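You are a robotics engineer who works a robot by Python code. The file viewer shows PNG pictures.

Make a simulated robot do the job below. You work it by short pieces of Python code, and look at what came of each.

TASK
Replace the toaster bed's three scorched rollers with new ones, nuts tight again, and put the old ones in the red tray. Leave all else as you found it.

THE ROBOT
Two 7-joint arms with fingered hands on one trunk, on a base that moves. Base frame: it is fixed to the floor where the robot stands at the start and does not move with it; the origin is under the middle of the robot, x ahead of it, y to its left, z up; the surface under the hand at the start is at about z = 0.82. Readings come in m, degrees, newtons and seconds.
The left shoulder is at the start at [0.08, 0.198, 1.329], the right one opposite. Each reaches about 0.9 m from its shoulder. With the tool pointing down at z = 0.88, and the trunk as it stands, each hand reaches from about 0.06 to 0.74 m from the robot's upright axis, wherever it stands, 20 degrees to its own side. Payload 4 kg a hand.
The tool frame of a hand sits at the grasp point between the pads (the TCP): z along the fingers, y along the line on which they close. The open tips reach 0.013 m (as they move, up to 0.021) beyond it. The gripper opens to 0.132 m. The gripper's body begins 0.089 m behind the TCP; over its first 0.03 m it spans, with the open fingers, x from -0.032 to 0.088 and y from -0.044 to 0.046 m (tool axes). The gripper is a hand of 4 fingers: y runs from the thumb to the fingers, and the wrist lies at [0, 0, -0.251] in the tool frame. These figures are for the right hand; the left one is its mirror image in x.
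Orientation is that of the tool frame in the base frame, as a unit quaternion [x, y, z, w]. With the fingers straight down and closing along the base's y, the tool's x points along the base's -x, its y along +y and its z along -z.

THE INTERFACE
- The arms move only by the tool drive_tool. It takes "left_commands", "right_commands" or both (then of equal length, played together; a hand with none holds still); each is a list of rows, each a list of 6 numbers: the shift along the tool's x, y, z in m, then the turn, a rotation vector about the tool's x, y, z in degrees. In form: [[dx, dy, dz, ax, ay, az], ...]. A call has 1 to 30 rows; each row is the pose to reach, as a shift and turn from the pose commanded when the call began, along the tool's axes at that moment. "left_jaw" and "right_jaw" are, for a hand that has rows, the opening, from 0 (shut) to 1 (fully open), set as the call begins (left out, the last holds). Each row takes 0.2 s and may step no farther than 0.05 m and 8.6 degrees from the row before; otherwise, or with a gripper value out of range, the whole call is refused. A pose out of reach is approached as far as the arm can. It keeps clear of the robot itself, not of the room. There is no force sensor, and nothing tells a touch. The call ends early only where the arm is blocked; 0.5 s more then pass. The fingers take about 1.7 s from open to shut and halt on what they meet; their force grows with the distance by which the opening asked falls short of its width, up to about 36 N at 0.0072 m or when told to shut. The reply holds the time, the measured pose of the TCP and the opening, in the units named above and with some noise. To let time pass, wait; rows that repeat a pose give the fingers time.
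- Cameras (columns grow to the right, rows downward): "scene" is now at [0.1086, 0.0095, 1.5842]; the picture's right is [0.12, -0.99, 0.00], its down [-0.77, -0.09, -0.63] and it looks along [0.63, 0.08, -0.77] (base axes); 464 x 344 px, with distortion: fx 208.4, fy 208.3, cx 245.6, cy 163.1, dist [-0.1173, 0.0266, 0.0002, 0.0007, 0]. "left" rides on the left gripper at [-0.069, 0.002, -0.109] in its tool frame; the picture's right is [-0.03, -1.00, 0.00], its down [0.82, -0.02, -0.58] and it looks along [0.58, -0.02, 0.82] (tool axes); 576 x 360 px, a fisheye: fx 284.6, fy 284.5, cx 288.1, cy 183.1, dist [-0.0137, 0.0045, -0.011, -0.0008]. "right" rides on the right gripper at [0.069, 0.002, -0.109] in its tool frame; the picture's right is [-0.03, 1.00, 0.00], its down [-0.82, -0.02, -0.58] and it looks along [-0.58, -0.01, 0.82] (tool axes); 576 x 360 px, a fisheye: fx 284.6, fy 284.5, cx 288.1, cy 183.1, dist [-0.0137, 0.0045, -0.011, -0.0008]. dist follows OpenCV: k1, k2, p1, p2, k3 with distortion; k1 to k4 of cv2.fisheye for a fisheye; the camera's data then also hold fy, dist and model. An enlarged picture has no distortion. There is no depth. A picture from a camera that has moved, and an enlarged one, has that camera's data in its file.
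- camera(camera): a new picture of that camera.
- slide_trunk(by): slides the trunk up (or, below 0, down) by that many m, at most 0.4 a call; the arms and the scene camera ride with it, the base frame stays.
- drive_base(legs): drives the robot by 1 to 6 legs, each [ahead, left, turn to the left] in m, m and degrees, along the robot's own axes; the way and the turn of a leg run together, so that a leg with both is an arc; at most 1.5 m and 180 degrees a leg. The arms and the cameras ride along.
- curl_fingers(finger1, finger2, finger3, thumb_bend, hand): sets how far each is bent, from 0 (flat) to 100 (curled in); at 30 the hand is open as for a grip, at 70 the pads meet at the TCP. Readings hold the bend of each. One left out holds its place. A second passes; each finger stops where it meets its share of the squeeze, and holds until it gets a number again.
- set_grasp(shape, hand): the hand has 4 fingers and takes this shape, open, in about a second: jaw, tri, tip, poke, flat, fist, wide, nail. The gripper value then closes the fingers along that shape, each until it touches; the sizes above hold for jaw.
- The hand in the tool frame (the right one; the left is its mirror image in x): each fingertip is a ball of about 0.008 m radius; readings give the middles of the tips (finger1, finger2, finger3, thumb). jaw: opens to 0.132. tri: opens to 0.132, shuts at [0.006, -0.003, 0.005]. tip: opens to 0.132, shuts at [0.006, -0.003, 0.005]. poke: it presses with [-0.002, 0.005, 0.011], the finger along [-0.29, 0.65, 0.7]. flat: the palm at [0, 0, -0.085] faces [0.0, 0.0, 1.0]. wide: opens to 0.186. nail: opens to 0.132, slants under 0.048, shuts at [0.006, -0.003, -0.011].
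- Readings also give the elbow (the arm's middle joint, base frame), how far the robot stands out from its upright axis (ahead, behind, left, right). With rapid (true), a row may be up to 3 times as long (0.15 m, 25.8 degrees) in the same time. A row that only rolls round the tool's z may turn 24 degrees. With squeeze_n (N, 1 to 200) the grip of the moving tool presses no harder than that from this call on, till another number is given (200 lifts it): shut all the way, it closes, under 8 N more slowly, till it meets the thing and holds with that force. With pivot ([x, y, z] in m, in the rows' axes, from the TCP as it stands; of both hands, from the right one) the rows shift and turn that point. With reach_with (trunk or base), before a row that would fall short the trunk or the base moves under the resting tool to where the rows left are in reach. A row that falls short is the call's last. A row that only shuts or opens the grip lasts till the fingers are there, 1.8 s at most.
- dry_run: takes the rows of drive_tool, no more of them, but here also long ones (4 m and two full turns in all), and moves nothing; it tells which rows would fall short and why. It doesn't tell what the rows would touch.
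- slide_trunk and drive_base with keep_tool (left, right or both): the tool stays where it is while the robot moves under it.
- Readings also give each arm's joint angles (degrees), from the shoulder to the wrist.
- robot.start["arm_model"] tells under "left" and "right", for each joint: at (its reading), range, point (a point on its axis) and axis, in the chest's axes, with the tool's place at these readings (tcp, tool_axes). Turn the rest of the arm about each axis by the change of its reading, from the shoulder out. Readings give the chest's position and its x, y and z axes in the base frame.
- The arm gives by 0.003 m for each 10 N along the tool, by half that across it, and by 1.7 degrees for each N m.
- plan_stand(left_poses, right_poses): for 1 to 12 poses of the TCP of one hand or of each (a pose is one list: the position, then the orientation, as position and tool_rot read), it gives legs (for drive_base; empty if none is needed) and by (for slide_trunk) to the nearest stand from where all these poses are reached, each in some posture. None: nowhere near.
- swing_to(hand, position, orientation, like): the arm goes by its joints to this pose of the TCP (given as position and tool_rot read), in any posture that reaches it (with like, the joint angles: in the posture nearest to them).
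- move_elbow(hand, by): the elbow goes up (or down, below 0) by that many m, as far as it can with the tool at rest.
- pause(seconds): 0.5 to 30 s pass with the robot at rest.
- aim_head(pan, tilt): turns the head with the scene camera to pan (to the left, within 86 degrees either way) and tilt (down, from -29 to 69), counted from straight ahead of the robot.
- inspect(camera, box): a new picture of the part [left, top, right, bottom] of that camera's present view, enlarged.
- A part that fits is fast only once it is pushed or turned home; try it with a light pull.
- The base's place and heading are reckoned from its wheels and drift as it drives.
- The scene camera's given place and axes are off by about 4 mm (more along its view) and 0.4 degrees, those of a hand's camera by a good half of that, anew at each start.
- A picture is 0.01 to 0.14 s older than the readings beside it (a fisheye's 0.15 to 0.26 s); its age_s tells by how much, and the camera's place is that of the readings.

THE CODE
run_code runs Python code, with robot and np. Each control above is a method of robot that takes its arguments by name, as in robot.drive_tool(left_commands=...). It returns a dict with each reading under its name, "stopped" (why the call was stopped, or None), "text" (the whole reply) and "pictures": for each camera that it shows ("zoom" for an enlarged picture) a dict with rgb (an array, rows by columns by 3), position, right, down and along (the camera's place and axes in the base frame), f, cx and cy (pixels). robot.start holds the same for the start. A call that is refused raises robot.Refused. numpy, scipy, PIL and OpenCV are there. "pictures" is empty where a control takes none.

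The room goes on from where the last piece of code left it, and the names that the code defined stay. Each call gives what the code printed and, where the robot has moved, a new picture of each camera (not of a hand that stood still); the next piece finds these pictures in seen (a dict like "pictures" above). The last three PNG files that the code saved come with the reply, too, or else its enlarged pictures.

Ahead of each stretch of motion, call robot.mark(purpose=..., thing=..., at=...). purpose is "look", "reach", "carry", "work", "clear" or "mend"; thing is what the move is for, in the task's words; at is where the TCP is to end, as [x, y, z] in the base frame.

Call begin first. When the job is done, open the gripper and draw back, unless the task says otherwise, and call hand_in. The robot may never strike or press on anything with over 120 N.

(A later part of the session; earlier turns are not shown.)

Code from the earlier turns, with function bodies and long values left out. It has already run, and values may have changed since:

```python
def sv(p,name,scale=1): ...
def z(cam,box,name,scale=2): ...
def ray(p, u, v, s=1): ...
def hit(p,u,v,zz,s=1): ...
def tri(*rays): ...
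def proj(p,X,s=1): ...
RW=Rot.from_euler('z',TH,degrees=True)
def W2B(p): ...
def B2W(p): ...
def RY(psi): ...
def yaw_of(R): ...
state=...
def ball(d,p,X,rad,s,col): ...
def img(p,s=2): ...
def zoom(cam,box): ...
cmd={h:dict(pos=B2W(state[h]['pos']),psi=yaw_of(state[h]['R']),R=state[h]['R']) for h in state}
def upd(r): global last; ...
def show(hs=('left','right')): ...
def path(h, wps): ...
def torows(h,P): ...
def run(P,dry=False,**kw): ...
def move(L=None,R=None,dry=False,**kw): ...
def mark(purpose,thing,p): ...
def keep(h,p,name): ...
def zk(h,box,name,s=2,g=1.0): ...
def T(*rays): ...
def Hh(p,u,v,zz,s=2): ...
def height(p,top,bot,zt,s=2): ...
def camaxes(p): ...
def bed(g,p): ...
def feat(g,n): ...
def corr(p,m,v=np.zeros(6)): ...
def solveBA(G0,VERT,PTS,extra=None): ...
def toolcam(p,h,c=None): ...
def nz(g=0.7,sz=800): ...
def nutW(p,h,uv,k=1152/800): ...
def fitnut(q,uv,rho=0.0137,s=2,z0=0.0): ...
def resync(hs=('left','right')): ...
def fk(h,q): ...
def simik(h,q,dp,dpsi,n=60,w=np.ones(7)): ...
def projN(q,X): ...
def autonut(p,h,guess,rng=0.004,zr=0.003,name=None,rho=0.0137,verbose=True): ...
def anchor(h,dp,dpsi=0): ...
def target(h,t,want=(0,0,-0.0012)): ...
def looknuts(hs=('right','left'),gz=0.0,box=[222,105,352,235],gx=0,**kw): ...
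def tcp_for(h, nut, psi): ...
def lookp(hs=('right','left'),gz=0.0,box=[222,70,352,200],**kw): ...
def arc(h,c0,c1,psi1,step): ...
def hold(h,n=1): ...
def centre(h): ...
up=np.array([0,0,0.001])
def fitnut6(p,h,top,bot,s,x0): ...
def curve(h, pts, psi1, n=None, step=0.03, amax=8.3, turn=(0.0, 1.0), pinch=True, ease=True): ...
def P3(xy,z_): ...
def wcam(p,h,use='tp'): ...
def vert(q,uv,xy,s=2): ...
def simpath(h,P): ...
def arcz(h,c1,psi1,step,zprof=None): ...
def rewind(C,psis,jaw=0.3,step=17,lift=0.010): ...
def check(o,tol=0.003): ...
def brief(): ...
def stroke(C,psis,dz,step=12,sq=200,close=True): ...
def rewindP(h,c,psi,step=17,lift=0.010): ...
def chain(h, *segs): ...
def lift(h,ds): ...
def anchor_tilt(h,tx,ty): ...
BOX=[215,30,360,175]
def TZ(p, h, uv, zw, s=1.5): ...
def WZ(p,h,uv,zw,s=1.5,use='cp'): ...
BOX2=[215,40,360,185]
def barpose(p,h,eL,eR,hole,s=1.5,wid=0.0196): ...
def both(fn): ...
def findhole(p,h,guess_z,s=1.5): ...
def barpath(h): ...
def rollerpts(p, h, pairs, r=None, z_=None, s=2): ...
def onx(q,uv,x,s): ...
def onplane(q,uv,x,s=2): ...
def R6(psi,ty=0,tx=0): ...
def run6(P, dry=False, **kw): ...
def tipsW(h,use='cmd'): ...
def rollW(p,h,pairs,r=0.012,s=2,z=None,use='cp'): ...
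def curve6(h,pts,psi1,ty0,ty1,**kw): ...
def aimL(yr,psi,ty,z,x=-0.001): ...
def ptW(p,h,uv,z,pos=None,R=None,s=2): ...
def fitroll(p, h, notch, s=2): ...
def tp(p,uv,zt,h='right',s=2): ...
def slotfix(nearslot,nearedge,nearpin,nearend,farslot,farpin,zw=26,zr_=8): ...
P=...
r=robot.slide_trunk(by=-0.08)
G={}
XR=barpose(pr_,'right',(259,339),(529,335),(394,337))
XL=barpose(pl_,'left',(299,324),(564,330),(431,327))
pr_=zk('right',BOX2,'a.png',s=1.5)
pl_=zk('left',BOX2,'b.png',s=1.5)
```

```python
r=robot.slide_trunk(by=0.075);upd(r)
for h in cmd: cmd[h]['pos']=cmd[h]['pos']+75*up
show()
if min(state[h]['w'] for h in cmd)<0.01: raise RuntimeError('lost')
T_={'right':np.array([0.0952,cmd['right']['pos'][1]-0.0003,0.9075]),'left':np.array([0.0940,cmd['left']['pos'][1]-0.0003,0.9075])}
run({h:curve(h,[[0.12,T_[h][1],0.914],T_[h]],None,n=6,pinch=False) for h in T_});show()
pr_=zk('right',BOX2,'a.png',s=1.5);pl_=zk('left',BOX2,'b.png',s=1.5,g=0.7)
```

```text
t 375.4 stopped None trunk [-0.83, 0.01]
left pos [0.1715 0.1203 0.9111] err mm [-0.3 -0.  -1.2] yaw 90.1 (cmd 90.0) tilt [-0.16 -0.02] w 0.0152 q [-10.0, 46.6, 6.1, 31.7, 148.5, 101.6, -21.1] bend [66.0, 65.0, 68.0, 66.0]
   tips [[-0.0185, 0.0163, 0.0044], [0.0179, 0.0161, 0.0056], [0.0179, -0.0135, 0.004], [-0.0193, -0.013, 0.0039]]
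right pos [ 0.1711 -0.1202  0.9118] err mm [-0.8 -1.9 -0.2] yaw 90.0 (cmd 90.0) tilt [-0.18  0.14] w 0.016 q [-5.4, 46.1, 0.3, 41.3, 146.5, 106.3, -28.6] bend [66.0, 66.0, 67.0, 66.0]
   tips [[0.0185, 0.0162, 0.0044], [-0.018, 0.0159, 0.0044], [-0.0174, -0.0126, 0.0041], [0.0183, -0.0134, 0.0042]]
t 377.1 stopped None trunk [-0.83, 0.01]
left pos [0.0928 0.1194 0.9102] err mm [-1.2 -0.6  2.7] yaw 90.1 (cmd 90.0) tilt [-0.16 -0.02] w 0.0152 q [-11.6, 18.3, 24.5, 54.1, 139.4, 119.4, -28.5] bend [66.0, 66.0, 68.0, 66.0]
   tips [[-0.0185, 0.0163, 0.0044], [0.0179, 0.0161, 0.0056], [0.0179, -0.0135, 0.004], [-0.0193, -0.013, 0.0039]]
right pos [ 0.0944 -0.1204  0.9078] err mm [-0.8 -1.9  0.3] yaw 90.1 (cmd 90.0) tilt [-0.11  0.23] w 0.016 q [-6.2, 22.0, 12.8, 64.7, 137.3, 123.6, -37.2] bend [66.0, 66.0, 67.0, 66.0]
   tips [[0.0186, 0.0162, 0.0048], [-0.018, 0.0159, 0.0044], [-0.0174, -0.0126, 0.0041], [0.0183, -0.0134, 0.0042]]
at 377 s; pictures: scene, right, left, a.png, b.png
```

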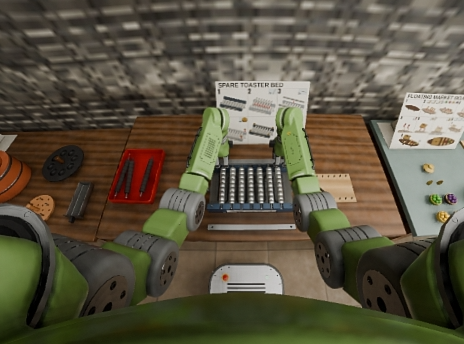

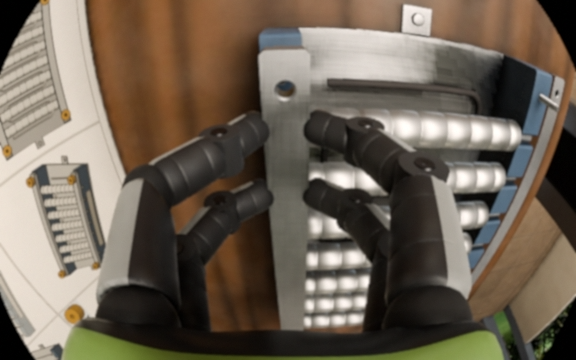

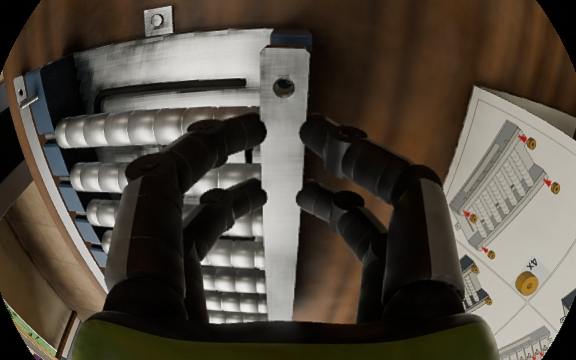

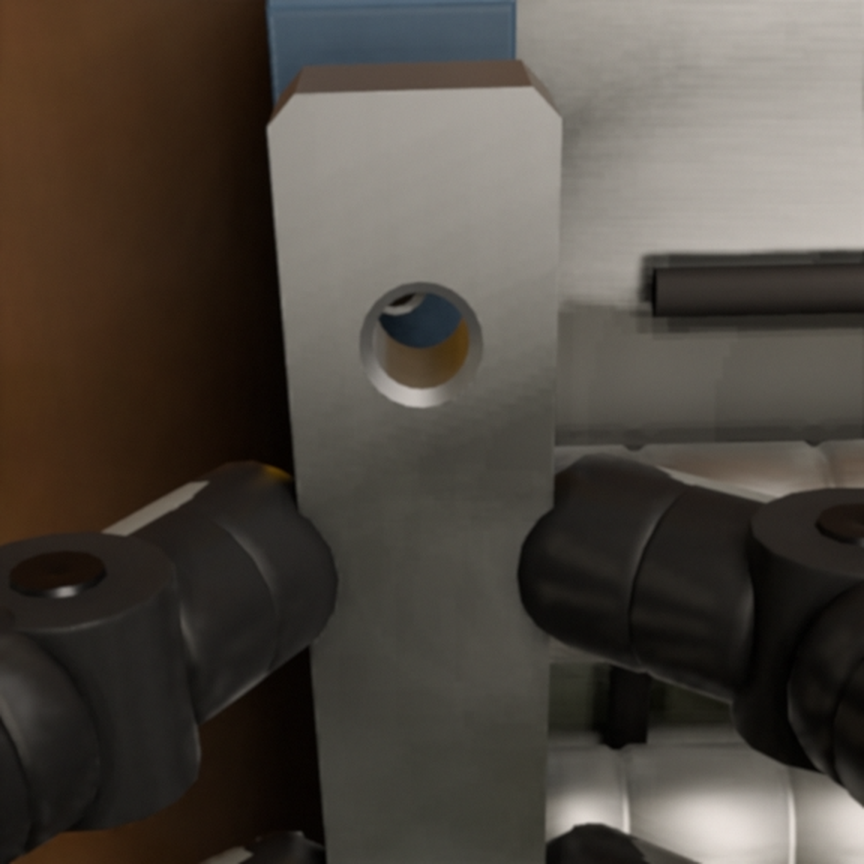

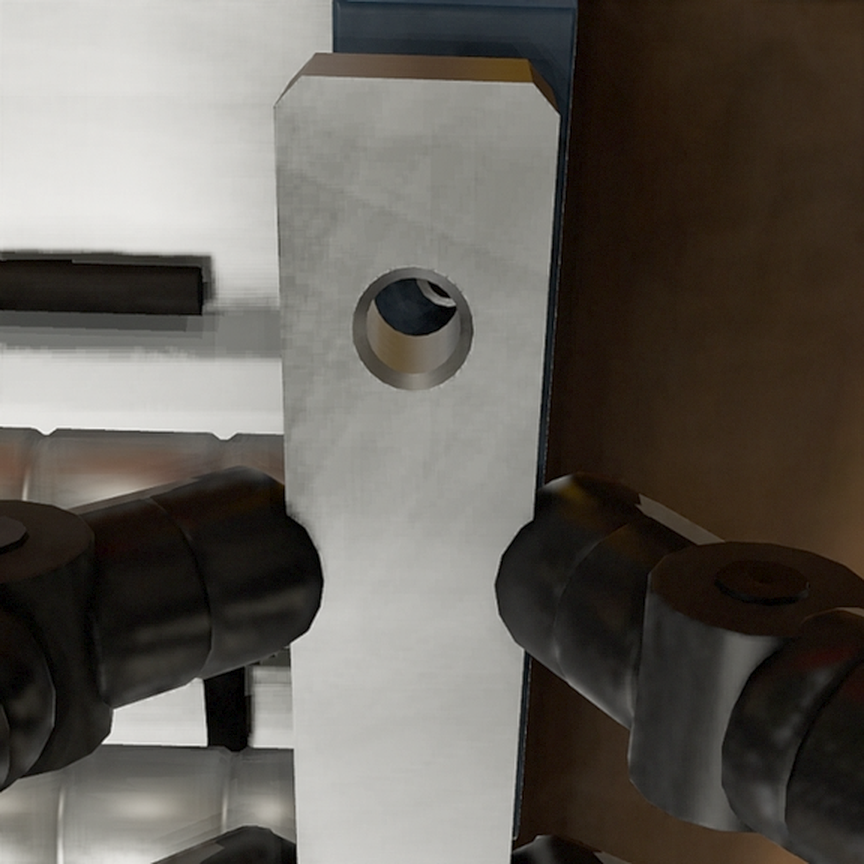

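```python
def studfix(p,h,eL,eR,hole,stud):
    X=barpose(p,h,eL,eR,hole);S_=TZ(p,h,stud,0.8887)/1000;d=(RW.inv()*cmd[h]['R']).apply([S_[0]-X[0],S_[1]-X[1],0]);print(h,'stud tool',S_*1000,'shift W mm',np.round(d*1000,1),'gap',round((S_[2]-X[2]-0.012)*1000,1));return d
dR=studfix(pr_,'right',(285,346),(556,343),(421,345),(396,281))
dL=studfix(pl_,'left',(280,326),(546,332),(413,329),(453,271))
for h,p,uv in (('right',pr_,[(269,5),(515,0)]),('left',pl_,[(334,0),(577,5)])):
    print(h,'wall',[TZ(p,h,u_,0.868).tolist() for u_ in uv])
```

```text
right bar hole in tool mm [36.7  0.9  1.9]
right stud tool [36.9 -1.2 19.1] shift W mm [ 2.1 -0.2  0. ] gap 5.2
left bar hole in tool mm [-38.4   1.2   2.5]
left stud tool [-37.8  -1.9  21.5] shift W mm [ 3.1 -0.6  0. ] gap 7.0
right wall [[54.8, -11.9, 39.8], [54.6, 9.3, 39.8]]
left wall [[-55.4, 9.0, 42.2], [-55.6, -12.6, 42.2]]
at 377 s; pictures: none, as the robot has not moved
```

```python
G={'right':cmd['right']['pos']+np.array([0.0021,-0.0004,-0.003]),'left':cmd['left']['pos']+np.array([0.0030,-0.0004,-0.0045])}
run({h:[(G[h]+1.5*up,90),(G[h],90)] for h in G});show()
pr_=zk('right',[255,65,320,130],'a.png',s=1.5);pl_=zk('left',[255,65,320,130],'b.png',s=1.5,g=0.7)
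```

```text
t 378.5 stopped None trunk [-0.83, 0.01]
left pos [0.0971 0.1194 0.9035] err mm [ 0.1 -0.3  0.5] yaw 90.1 (cmd 90.0) tilt [-0.05 -0.25] w 0.0152 q [-11.5, 19.9, 22.9, 52.7, 140.6, 117.5, -27.7] bend [66.0, 65.0, 68.0, 66.0]
   tips [[-0.0185, 0.0163, 0.0044], [0.0179, 0.0161, 0.0056], [0.0179, -0.0135, 0.004], [-0.0193, -0.013, 0.0039]]
right pos [ 0.0939 -0.1213  0.9067] err mm [-3.4 -2.3  2.2] yaw 90.0 (cmd 90.0) tilt [-0.18  0.14] w 0.016 q [-6.2, 22.4, 12.3, 64.2, 137.7, 122.7, -36.5] bend [66.0, 66.0, 67.0, 66.0]
   tips [[0.0186, 0.0162, 0.0048], [-0.0181, 0.0153, 0.0038], [-0.0184, -0.0147, 0.0036], [0.0183, -0.0134, 0.0042]]
at 379 s; pictures: scene, left, a.png, b.png
```

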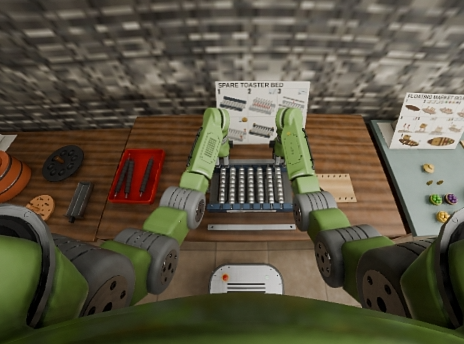

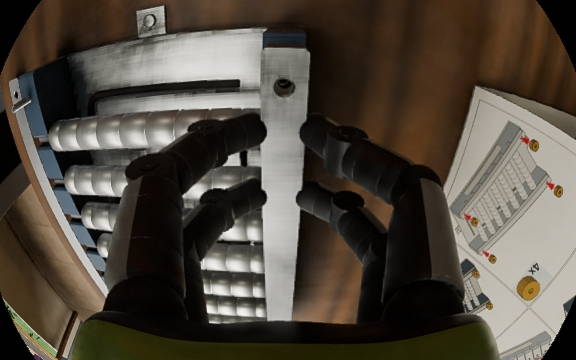

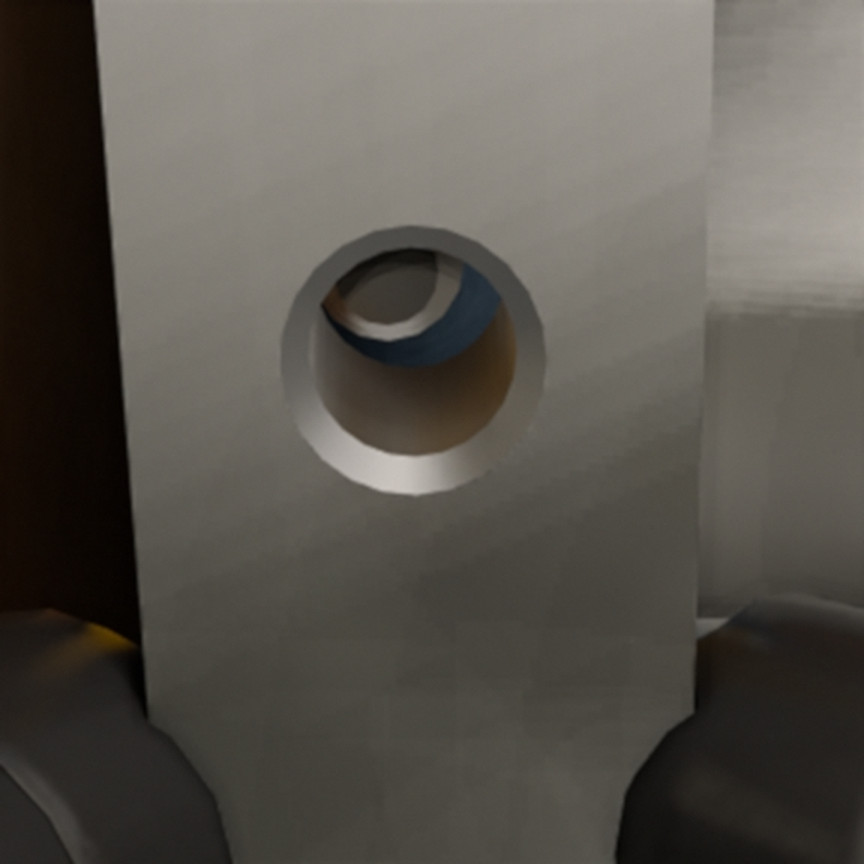

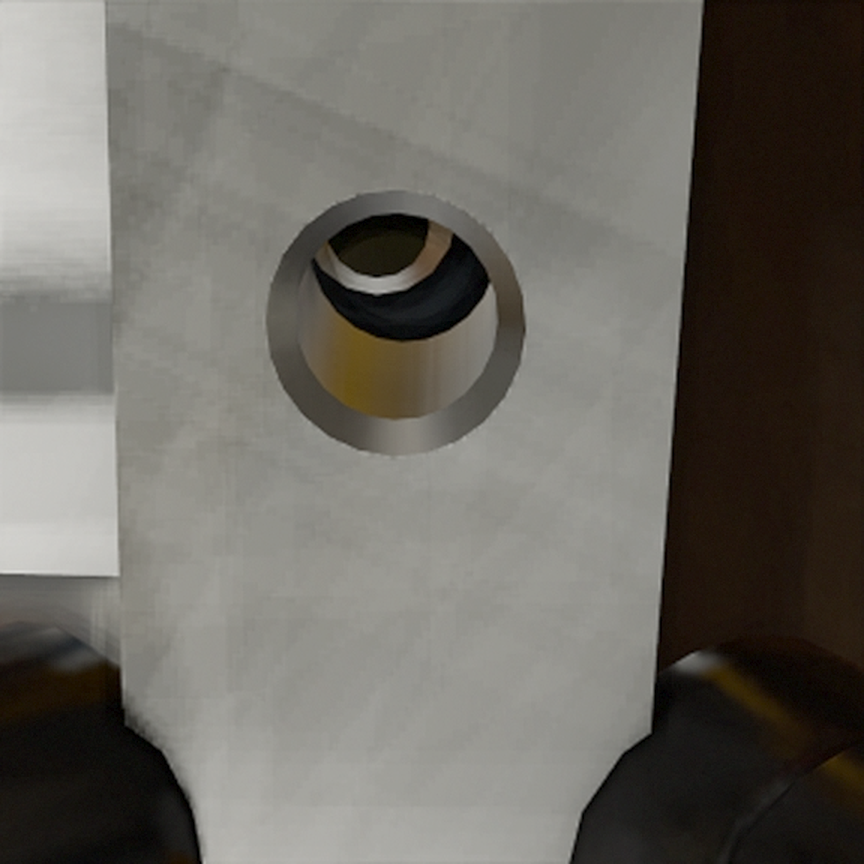

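```python
G={'right':cmd['right']['pos']+np.array([0.0011,0.0006,0]),'left':cmd['left']['pos']+np.array([-0.0007,0.0006,0])}
P={h:[(np.r_[G[h][:2],z_],90) for z_ in ({'right':0.9025,'left':0.9018}[h],0.899,0.895,0.891)] for h in G}
run(P);show()
pr_=zk('right',[255,65,320,130],'a.png',s=1.5);pl_=zk('left',[255,65,320,130],'b.png',s=1.5,g=0.7)
```

```text
t 379.7 stopped None trunk [-0.83, 0.01]
left pos [0.0955 0.1194 0.8895] err mm [-0.8 -0.8 -1.5] yaw 90.2 (cmd 90.0) tilt [-0.07 -0.09] w 0.0152 q [-11.5, 20.7, 20.9, 51.7, 142.2, 114.4, -25.9] bend [66.0, 65.0, 68.0, 66.0]
   tips [[-0.0185, 0.0163, 0.0044], [0.0183, 0.0164, 0.0028], [0.0179, -0.0135, 0.004], [-0.0193, -0.013, 0.0039]]
right pos [ 0.0944 -0.1207  0.8925] err mm [-4.  -2.4  1.5] yaw 90.1 (cmd 90.0) tilt [-0.18  0.14] w 0.016 q [-6.2, 23.4, 10.4, 62.7, 139.8, 119.0, -34.5] bend [66.0, 66.0, 67.0, 66.0]
   tips [[0.0186, 0.0162, 0.0048], [-0.0181, 0.0153, 0.0038], [-0.0179, -0.0125, 0.0044], [0.0183, -0.0134, 0.0042]]
at 380 s; pictures: scene, right, left, a.png, b.png
```

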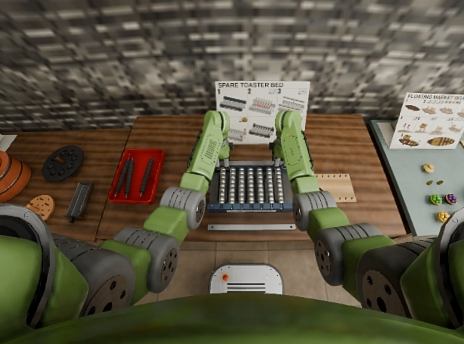

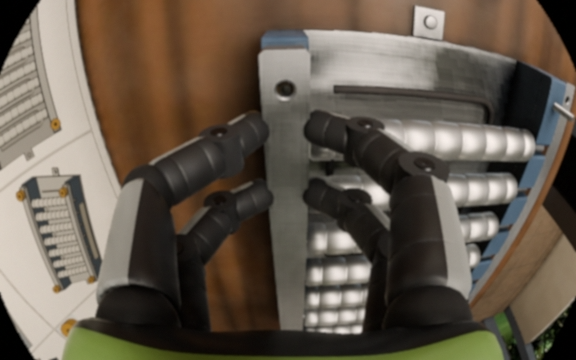

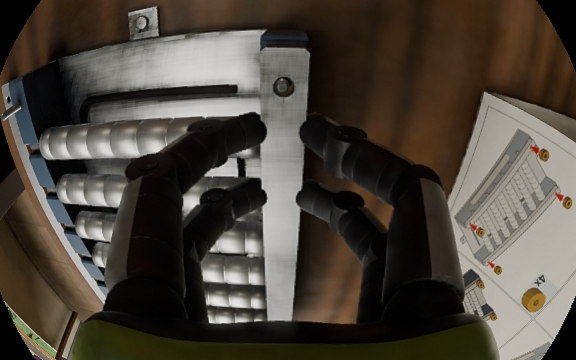

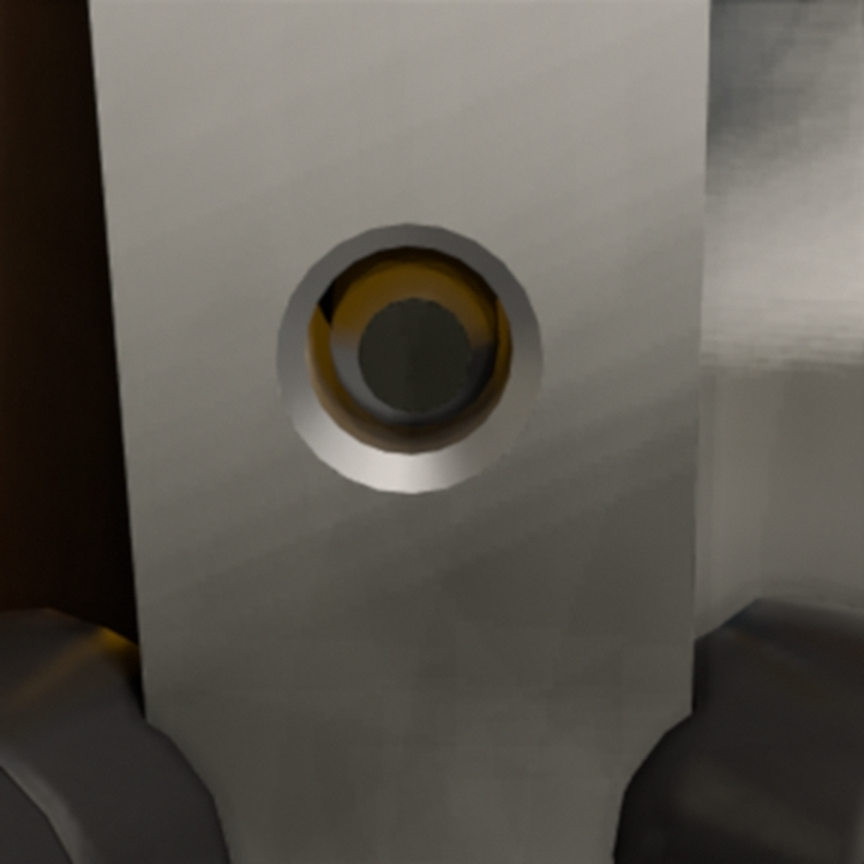

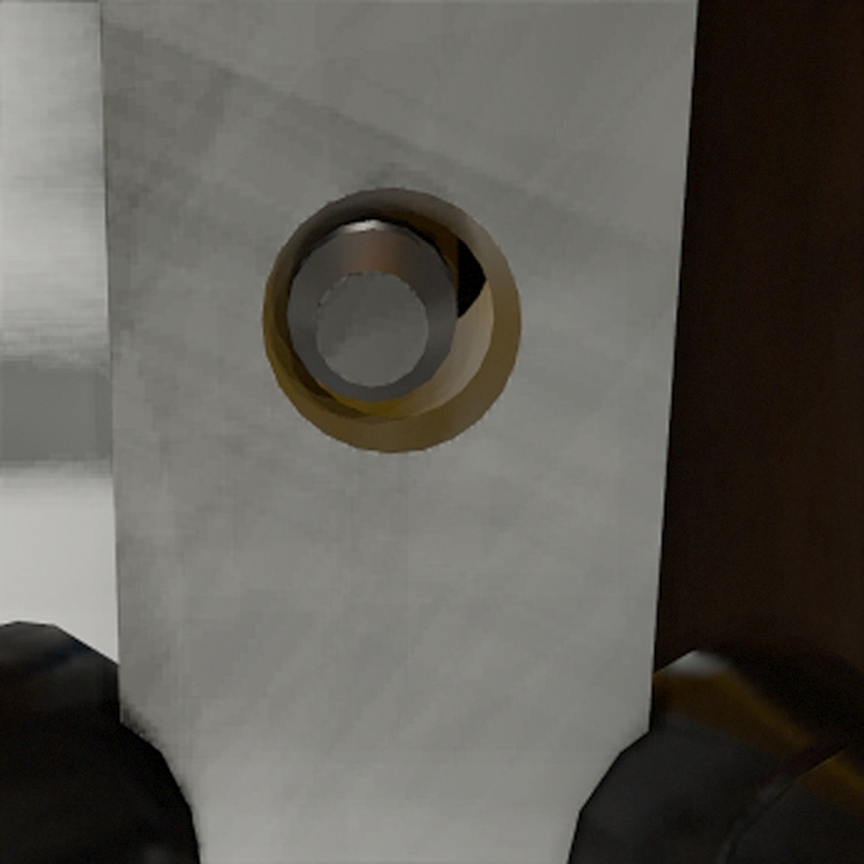

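```python
G={'right':cmd['right']['pos']+np.array([-0.0004,0,0]),'left':cmd['left']['pos']+np.array([-0.0003,0,0])}
run({h:[(np.r_[G[h][:2],z_],90) for z_ in (0.887,0.883,{'right':0.8795,'left':0.8805}[h])] for h in G});show()
pr_=zk('right',BOX2,'a.png',s=1.5);pl_=zk('left',BOX2,'b.png',s=1.5,g=0.7)
```

```text
t 380.6 stopped None trunk [-0.83, 0.01]
left pos [0.0964 0.1188 0.8829] err mm [ 0.4 -1.5  2.4] yaw 90.2 (cmd 90.0) tilt [-0.07 -0.09] w 0.0152 q [-11.5, 21.6, 19.5, 50.8, 143.3, 112.3, -24.7] bend [66.0, 65.0, 68.0, 66.0]
   tips [[-0.0185, 0.0163, 0.0044], [0.0183, 0.0164, 0.0028], [0.0179, -0.0135, 0.004], [-0.0193, -0.013, 0.0039]]
right pos [ 0.0958 -0.1196  0.8839] err mm [-2.2 -1.2  4.4] yaw 90.1 (cmd 90.0) tilt [-0.11  0.23] w 0.016 q [-6.1, 24.5, 9.0, 61.1, 141.6, 116.1, -33.0] bend [66.0, 66.0, 67.0, 66.0]
   tips [[0.0186, 0.0162, 0.0048], [-0.0181, 0.0153, 0.0038], [-0.0179, -0.0125, 0.0044], [0.0183, -0.0134, 0.0042]]
at 381 s; pictures: scene, right, left, a.png, b.png
```

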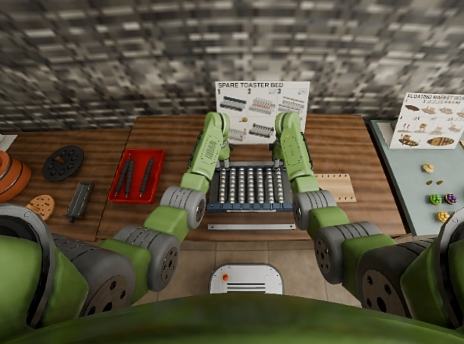

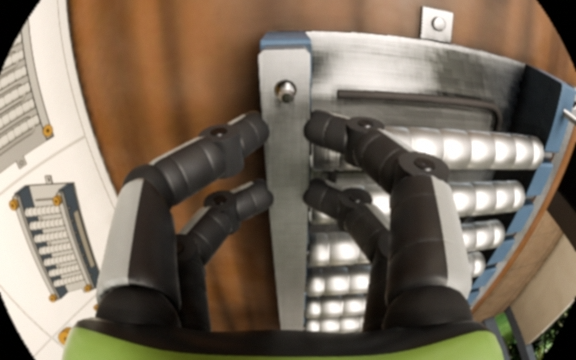

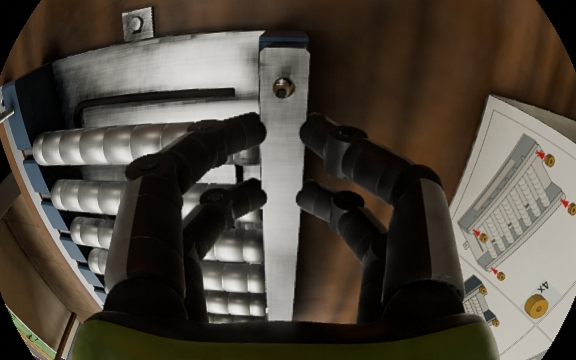

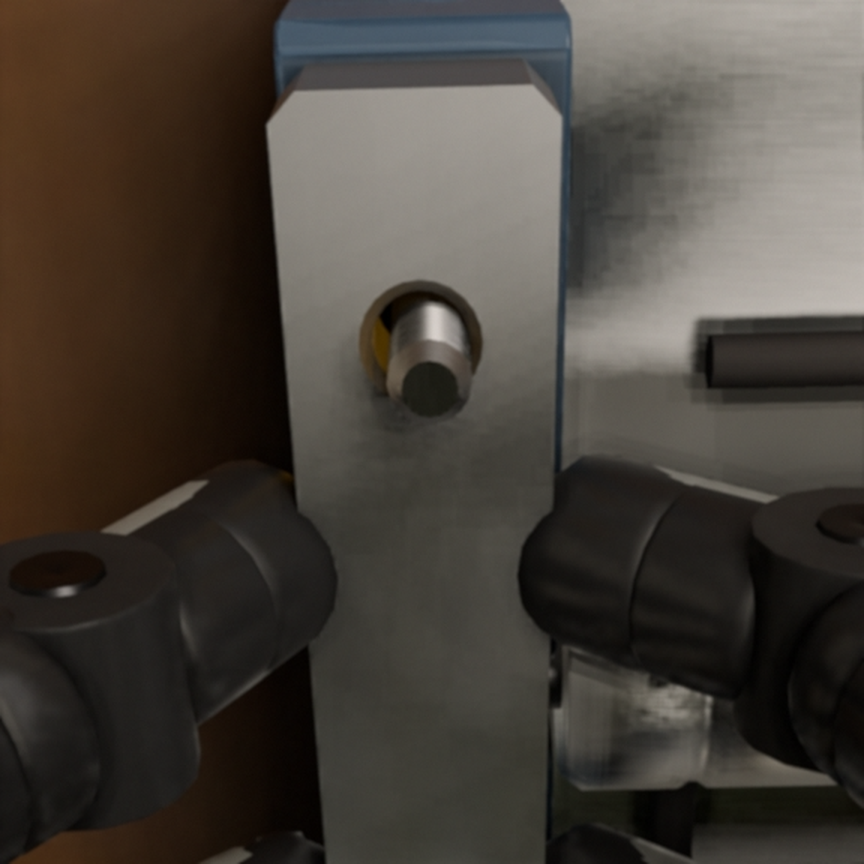

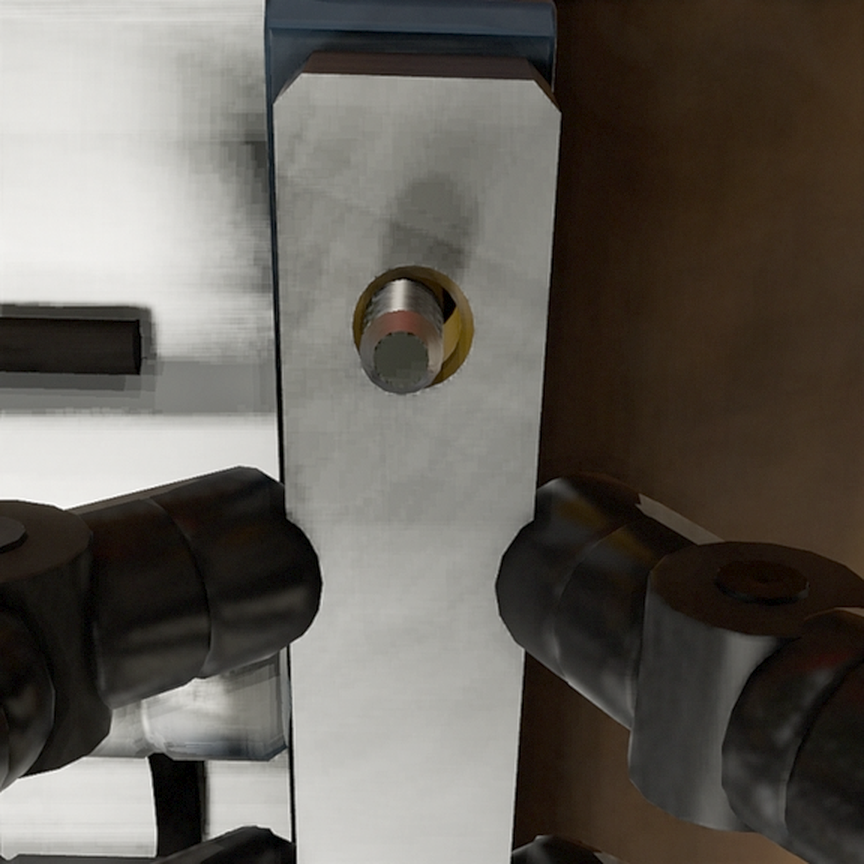

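```python
mark('clear','far clamp bar',[0.095,-0.119,0.90])
run({h:hold(h) for h in cmd},left_jaw=0.27,right_jaw=0.27)
mark('reach','near clamp bar',[-0.170,-0.1193,0.8325])
HV={'right':np.array([-0.170,-0.1193,0.858]),'left':np.array([-0.170,0.1215,0.858])}
P={h:curve(h,[[cmd[h]['pos'][0],cmd[h]['pos'][1],0.915],[0.05,HV[h][1],0.92],[-0.14,HV[h][1],0.92],[-0.171,HV[h][1],0.905],HV[h]],90,pinch=False,n=13) for h in cmd}
print(np.round([p for p,_ in P['right']],3).tolist())
run(P);show()
pr_=zk('right',BOX,'a.png',s=1.5);pl_=zk('left',BOX,'b.png',s=1.5)
```

```text
[[0.097, -0.118, 0.891], [0.091, -0.119, 0.909], [0.068, -0.119, 0.918], [0.039, -0.119, 0.919], [0.007, -0.119, 0.92], [-0.028, -0.119, 0.92], [-0.063, -0.119, 0.92], [-0.097, -0.119, 0.919], [-0.13, -0.119, 0.917], [-0.158, -0.119, 0.911], [-0.168, -0.119, 0.889], [-0.17, -0.119, 0.87], [-0.17, -0.119, 0.858]]
t 385.8 stopped None trunk [-0.83, 0.01]
left pos [-0.1699  0.1214  0.8553] err mm [ 0.1 -0.1 -2.7] yaw 90.1 (cmd 90.0) tilt [ 0.02 -0.16] w 0.0363 q [-23.5, -31.6, 30.0, 98.0, 139.9, 118.7, -16.2] bend [59.0, 59.0, 60.0, 59.0]
   tips [[-0.0181, 0.0266, 0.005], [0.0174, 0.0256, 0.0043], [0.0178, -0.025, 0.0053], [-0.0186, -0.0251, 0.0051]]
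right pos [-0.1731 -0.1204  0.8592] err mm [-3.1 -1.1  1.2] yaw 89.8 (cmd 90.0) tilt [-0.02  0.16] w 0.0364 q [-12.4, -27.3, 17.0, 109.2, 137.8, 122.8, -30.2] bend [59.0, 59.0, 59.0, 59.0]
   tips [[0.0178, 0.0254, 0.005], [-0.0179, 0.0257, 0.0049], [-0.0177, -0.0264, 0.0048], [0.0193, -0.0245, 0.0047]]
at 386 s; pictures: scene, right, left, a.png, b.png
```

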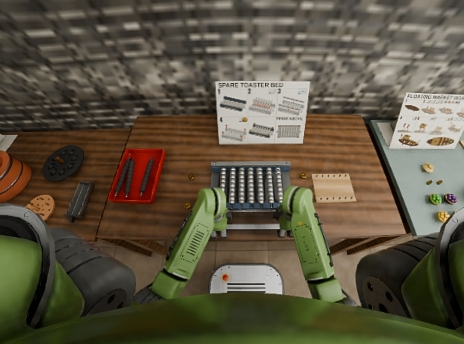

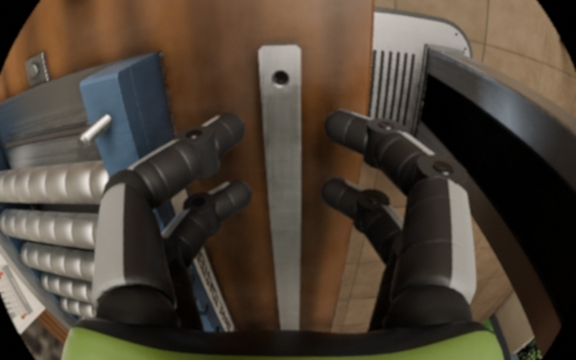

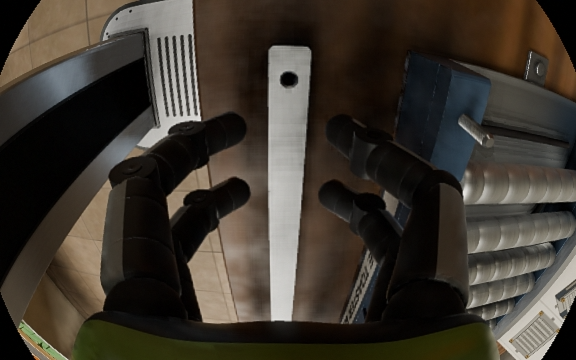

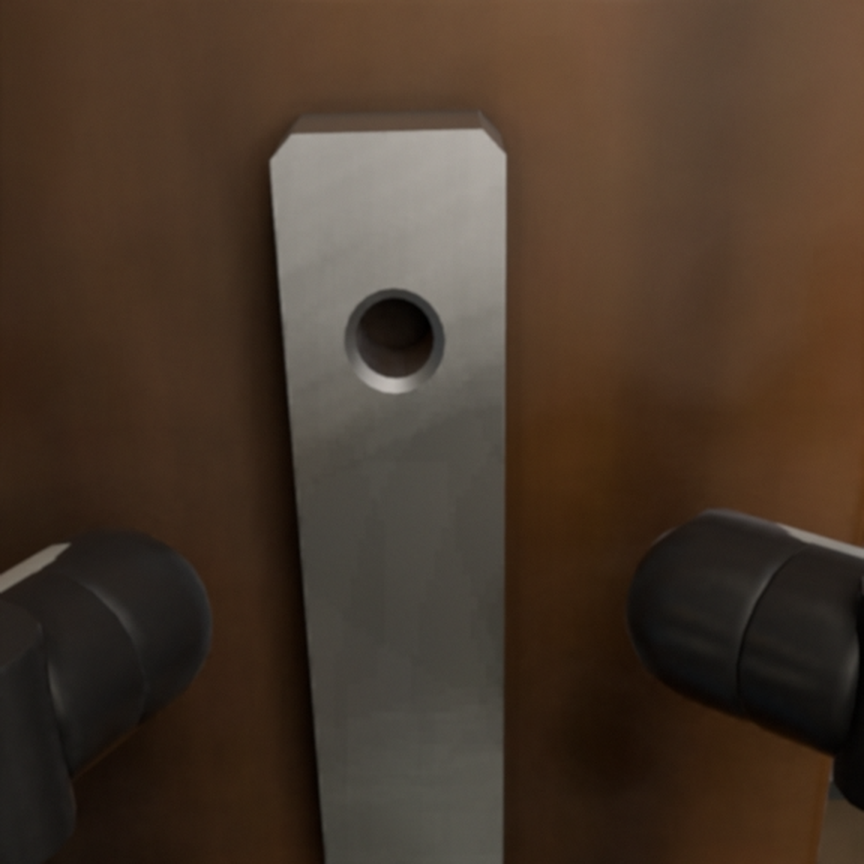

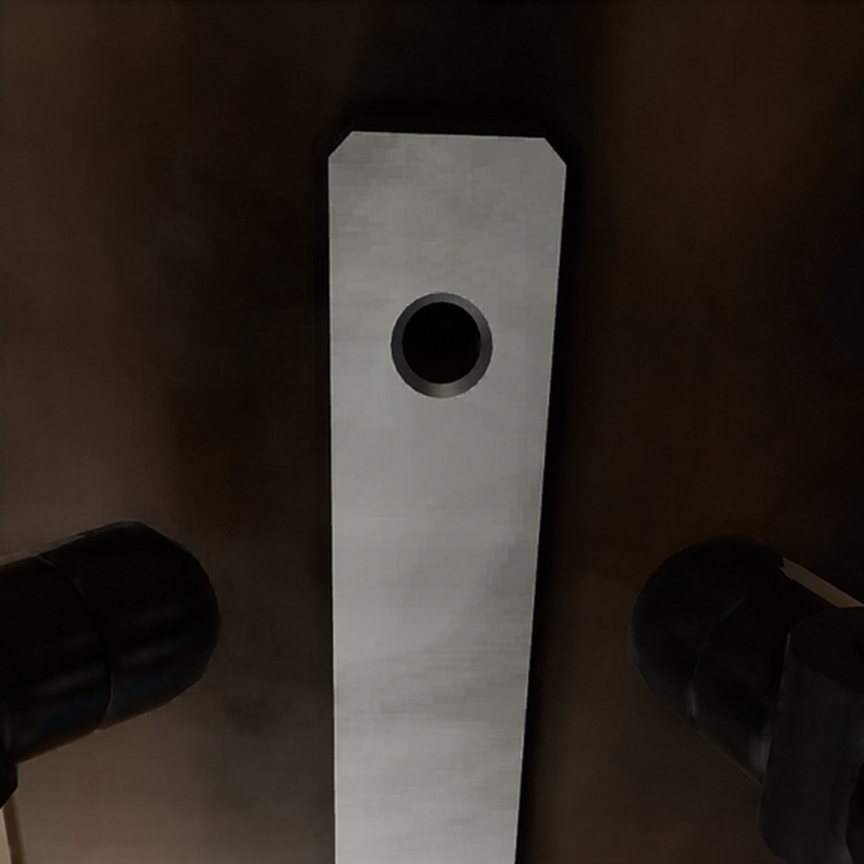

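```python
XR=barpose(pr_,'right',(283,342),(506,339),(395,341));XL=barpose(pl_,'left',(331,342),(553,348),(442,345))
G={}
for h,X in (('right',XR),('left',XL)):
    d=(RW.inv()*cmd[h]['R']).apply([0,X[1],0]);G[h]=cmd[h]['pos']+d;G[h][2]=cmd[h]['pos'][2]-X[2]+0.0016;print(h,G[h])
G['right'][1]-=0.0005;G['left'][1]+=0.0005
run({h:[(G[h]+d_*up,90) for d_ in (15,6,1.5,0)] for h in G});show()
run({h:hold(h) for h in G},left_jaw=0,right_jaw=0,squeeze_n=30);show()
mark('carry','near clamp bar',[-0.095,-0.1195,0.881])
run({h:lift(h,(2,6,12)) for h in G});show()
pr_=zk('right',BOX2,'a.png',s=1.5);pl_=zk('left',BOX2,'b.png',s=1.5)
```

```text
right bar hole in tool mm [35.6 -1.6 26. ]
left bar hole in tool mm [-36.4  -1.   24.2]
right [-0.1684 -0.1193  0.8336]
left [-0.169   0.1215  0.8354]
t 386.8 stopped None trunk [-0.83, 0.01]
left pos [-0.1686  0.1225  0.8353] err mm [ 0.4  0.5 -0.1] yaw 90.0 (cmd 90.0) tilt [ 0.09 -0.07] w 0.0363 q [-23.4, -29.9, 27.4, 95.8, 142.4, 114.2, -13.8] bend [59.0, 59.0, 60.0, 59.0]
   tips [[-0.0181, 0.0266, 0.005], [0.0174, 0.0256, 0.0043], [0.0178, -0.025, 0.0053], [-0.0186, -0.0251, 0.0051]]
right pos [-0.1704 -0.1226  0.8348] err mm [-2.1 -2.8  1.2] yaw 89.8 (cmd 90.0) tilt [-0.18  0.14] w 0.0364 q [-12.2, -25.6, 14.2, 106.2, 141.3, 116.5, -26.9] bend [59.0, 59.0, 59.0, 59.0]
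   tips [[0.0178, 0.0254, 0.005], [-0.0179, 0.0257, 0.0049], [-0.0177, -0.0264, 0.0048], [0.0193, -0.0245, 0.0047]]
t 388.5 stopped None trunk [-0.83, 0.01]
left pos [-0.1685  0.1224  0.8351] err mm [ 0.5  0.4 -0.3] yaw 90.0 (cmd 90.0) tilt [0. 0.] w 0.0173 q [-23.5, -29.9, 27.3, 95.8, 142.4, 114.1, -13.8] bend [67.0, 67.0, 67.0, 65.0]
   tips [[-0.0181, 0.0141, 0.0042], [0.017, 0.0146, 0.004], [0.0181, -0.0154, 0.0044], [-0.0198, -0.0155, 0.0034]]
right pos [-0.1703 -0.1227  0.8345] err mm [-1.9 -2.9  0.9] yaw 89.8 (cmd 90.0) tilt [-0.18  0.14] w 0.0172 q [-12.2, -25.6, 14.1, 106.2, 141.4, 116.4, -26.9] bend [67.0, 67.0, 66.0, 65.0]
   tips [[0.0185, 0.0156, 0.0041], [-0.0174, 0.0135, 0.004], [-0.0173, -0.0152, 0.0039], [0.0184, -0.0137, 0.0036]]
t 389.5 stopped None trunk [-0.83, 0.01]
left pos [-0.1675  0.1201  0.8459] err mm [ 1.4 -1.9 -1.5] yaw 90.0 (cmd 90.0) tilt [0.07 0.09] w 0.0173 q [-23.6, -30.6, 28.8, 96.9, 140.9, 116.7, -15.2] bend [67.0, 67.0, 67.0, 65.0]
   tips [[-0.0181, 0.0141, 0.0042], [0.017, 0.0146, 0.004], [0.0181, -0.0154, 0.0044], [-0.0198, -0.0155, 0.0034]]
right pos [-0.1711 -0.1209  0.8451] err mm [-2.7 -1.1 -0.5] yaw 89.8 (cmd 90.0) tilt [-0.02  0.16] w 0.0172 q [-12.2, -26.4, 15.5, 107.5, 139.7, 119.2, -28.4] bend [67.0, 67.0, 66.0, 65.0]
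   tips [[0.0185, 0.0156, 0.0041], [-0.0174, 0.0135, 0.004], [-0.0173, -0.0152, 0.0039], [0.0184, -0.0137, 0.0036]]
at 390 s; pictures: scene, right, left, a.png, b.png
```

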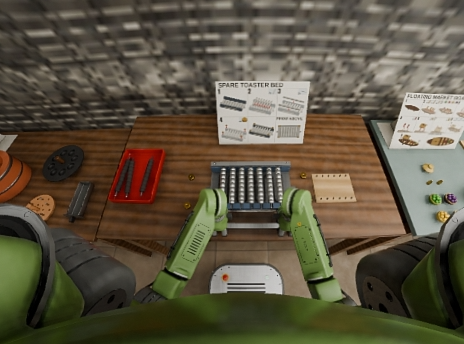

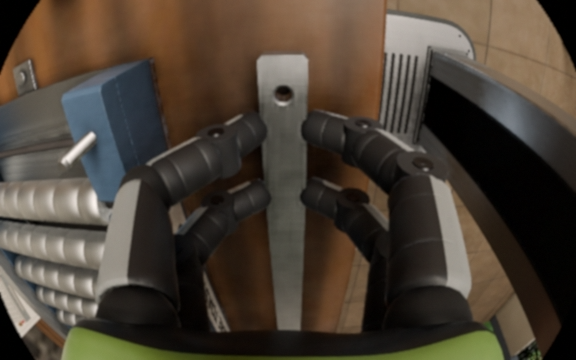

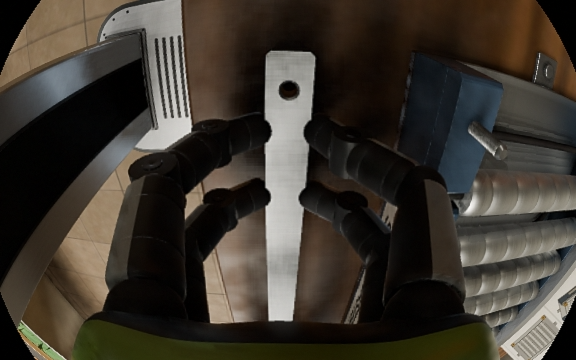

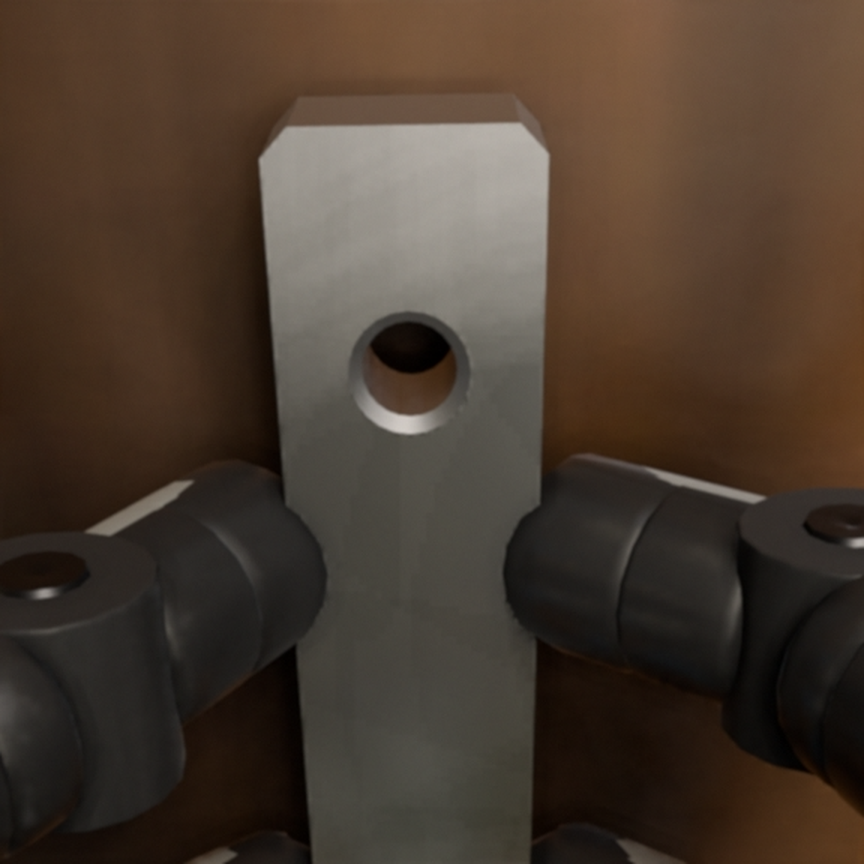

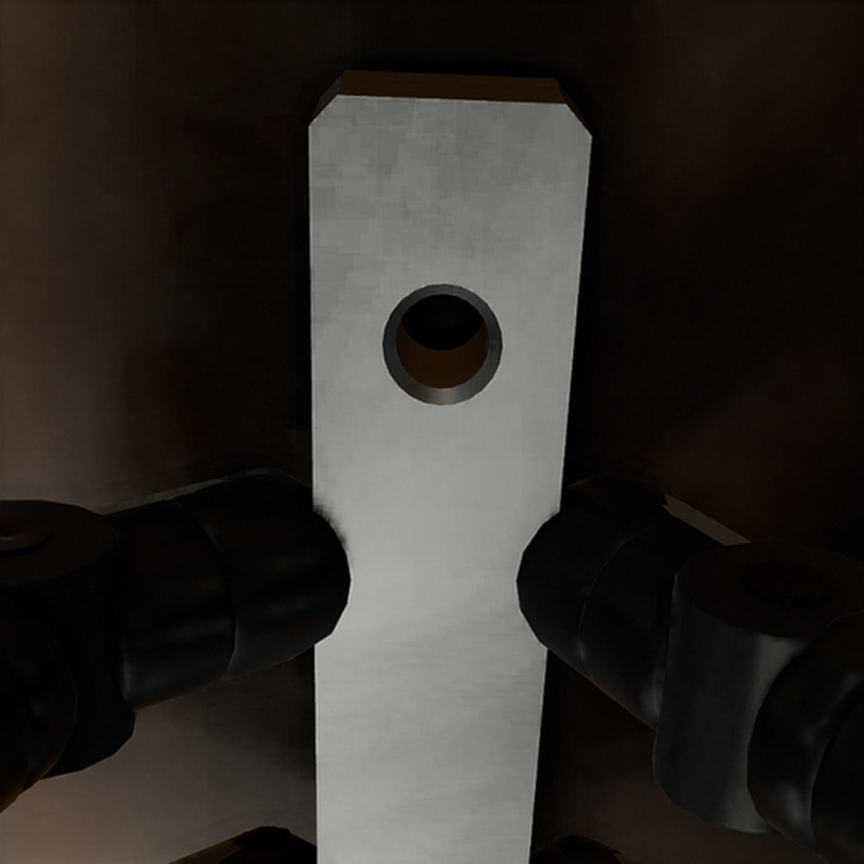

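```python
XR=barpose(pr_,'right',(275,375),(544,371),(409,373));XL=barpose(pl_,'left',(312,341),(574,348),(443,345))
T_={'right':np.array([-0.0942,-0.1209,0.9075]),'left':np.array([-0.0966,0.1219,0.9095])}
dy=cmd['left']['pos'][1]-cmd['right']['pos'][1];T_['right'][1]=-0.1205;T_['left'][1]=-0.1205+dy
P={h:curve(h,[[cmd[h]['pos'][0],T_[h][1],0.90],[-0.15,T_[h][1],T_[h][2]+0.008],[-0.105,T_[h][1],T_[h][2]+0.006],T_[h]],None,n=11,pinch=False) for h in T_}
print(np.round([p for p,_ in P['right']],3).tolist())
run(P);show()
pr_=zk('right',BOX2,'a.png',s=1.5);pl_=zk('left',BOX2,'b.png',s=1.5,g=0.7)
```

```text
right bar hole in tool mm [34.9 -0.   1.5]
left bar hole in tool mm [-36.9  -1.    3.5]
[[-0.168, -0.12, 0.851], [-0.168, -0.12, 0.861], [-0.168, -0.12, 0.873], [-0.166, -0.12, 0.887], [-0.163, -0.12, 0.903], [-0.151, -0.12, 0.912], [-0.135, -0.12, 0.915], [-0.121, -0.12, 0.914], [-0.108, -0.12, 0.912], [-0.099, -0.12, 0.91], [-0.094, -0.12, 0.908]]
t 392.1 stopped None trunk [-0.83, 0.01]
left pos [-0.0954  0.1198  0.9069] err mm [ 1.2 -1.5 -2.6] yaw 90.1 (cmd 90.0) tilt [-0.07 -0.09] w 0.0173 q [-18.2, -22.7, 39.0, 89.0, 131.2, 133.0, -30.3] bend [67.0, 67.0, 67.0, 65.0]
   tips [[-0.0181, 0.0141, 0.0042], [0.017, 0.0146, 0.004], [0.0181, -0.0154, 0.0044], [-0.0198, -0.0155, 0.0034]]
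right pos [-0.0955 -0.1235  0.9088] err mm [-1.3 -3.   1.3] yaw 90.1 (cmd 90.0) tilt [-0.36  0.29] w 0.0178 q [-9.2, -17.9, 26.6, 99.5, 127.0, 139.0, -44.3] bend [67.0, 67.0, 66.0, 65.0]
   tips [[0.0185, 0.0156, 0.0041], [-0.0174, 0.0135, 0.004], [-0.0173, -0.0152, 0.0039], [0.0184, -0.0137, 0.0036]]
at 392 s; pictures: scene, right, left, a.png, b.png
```

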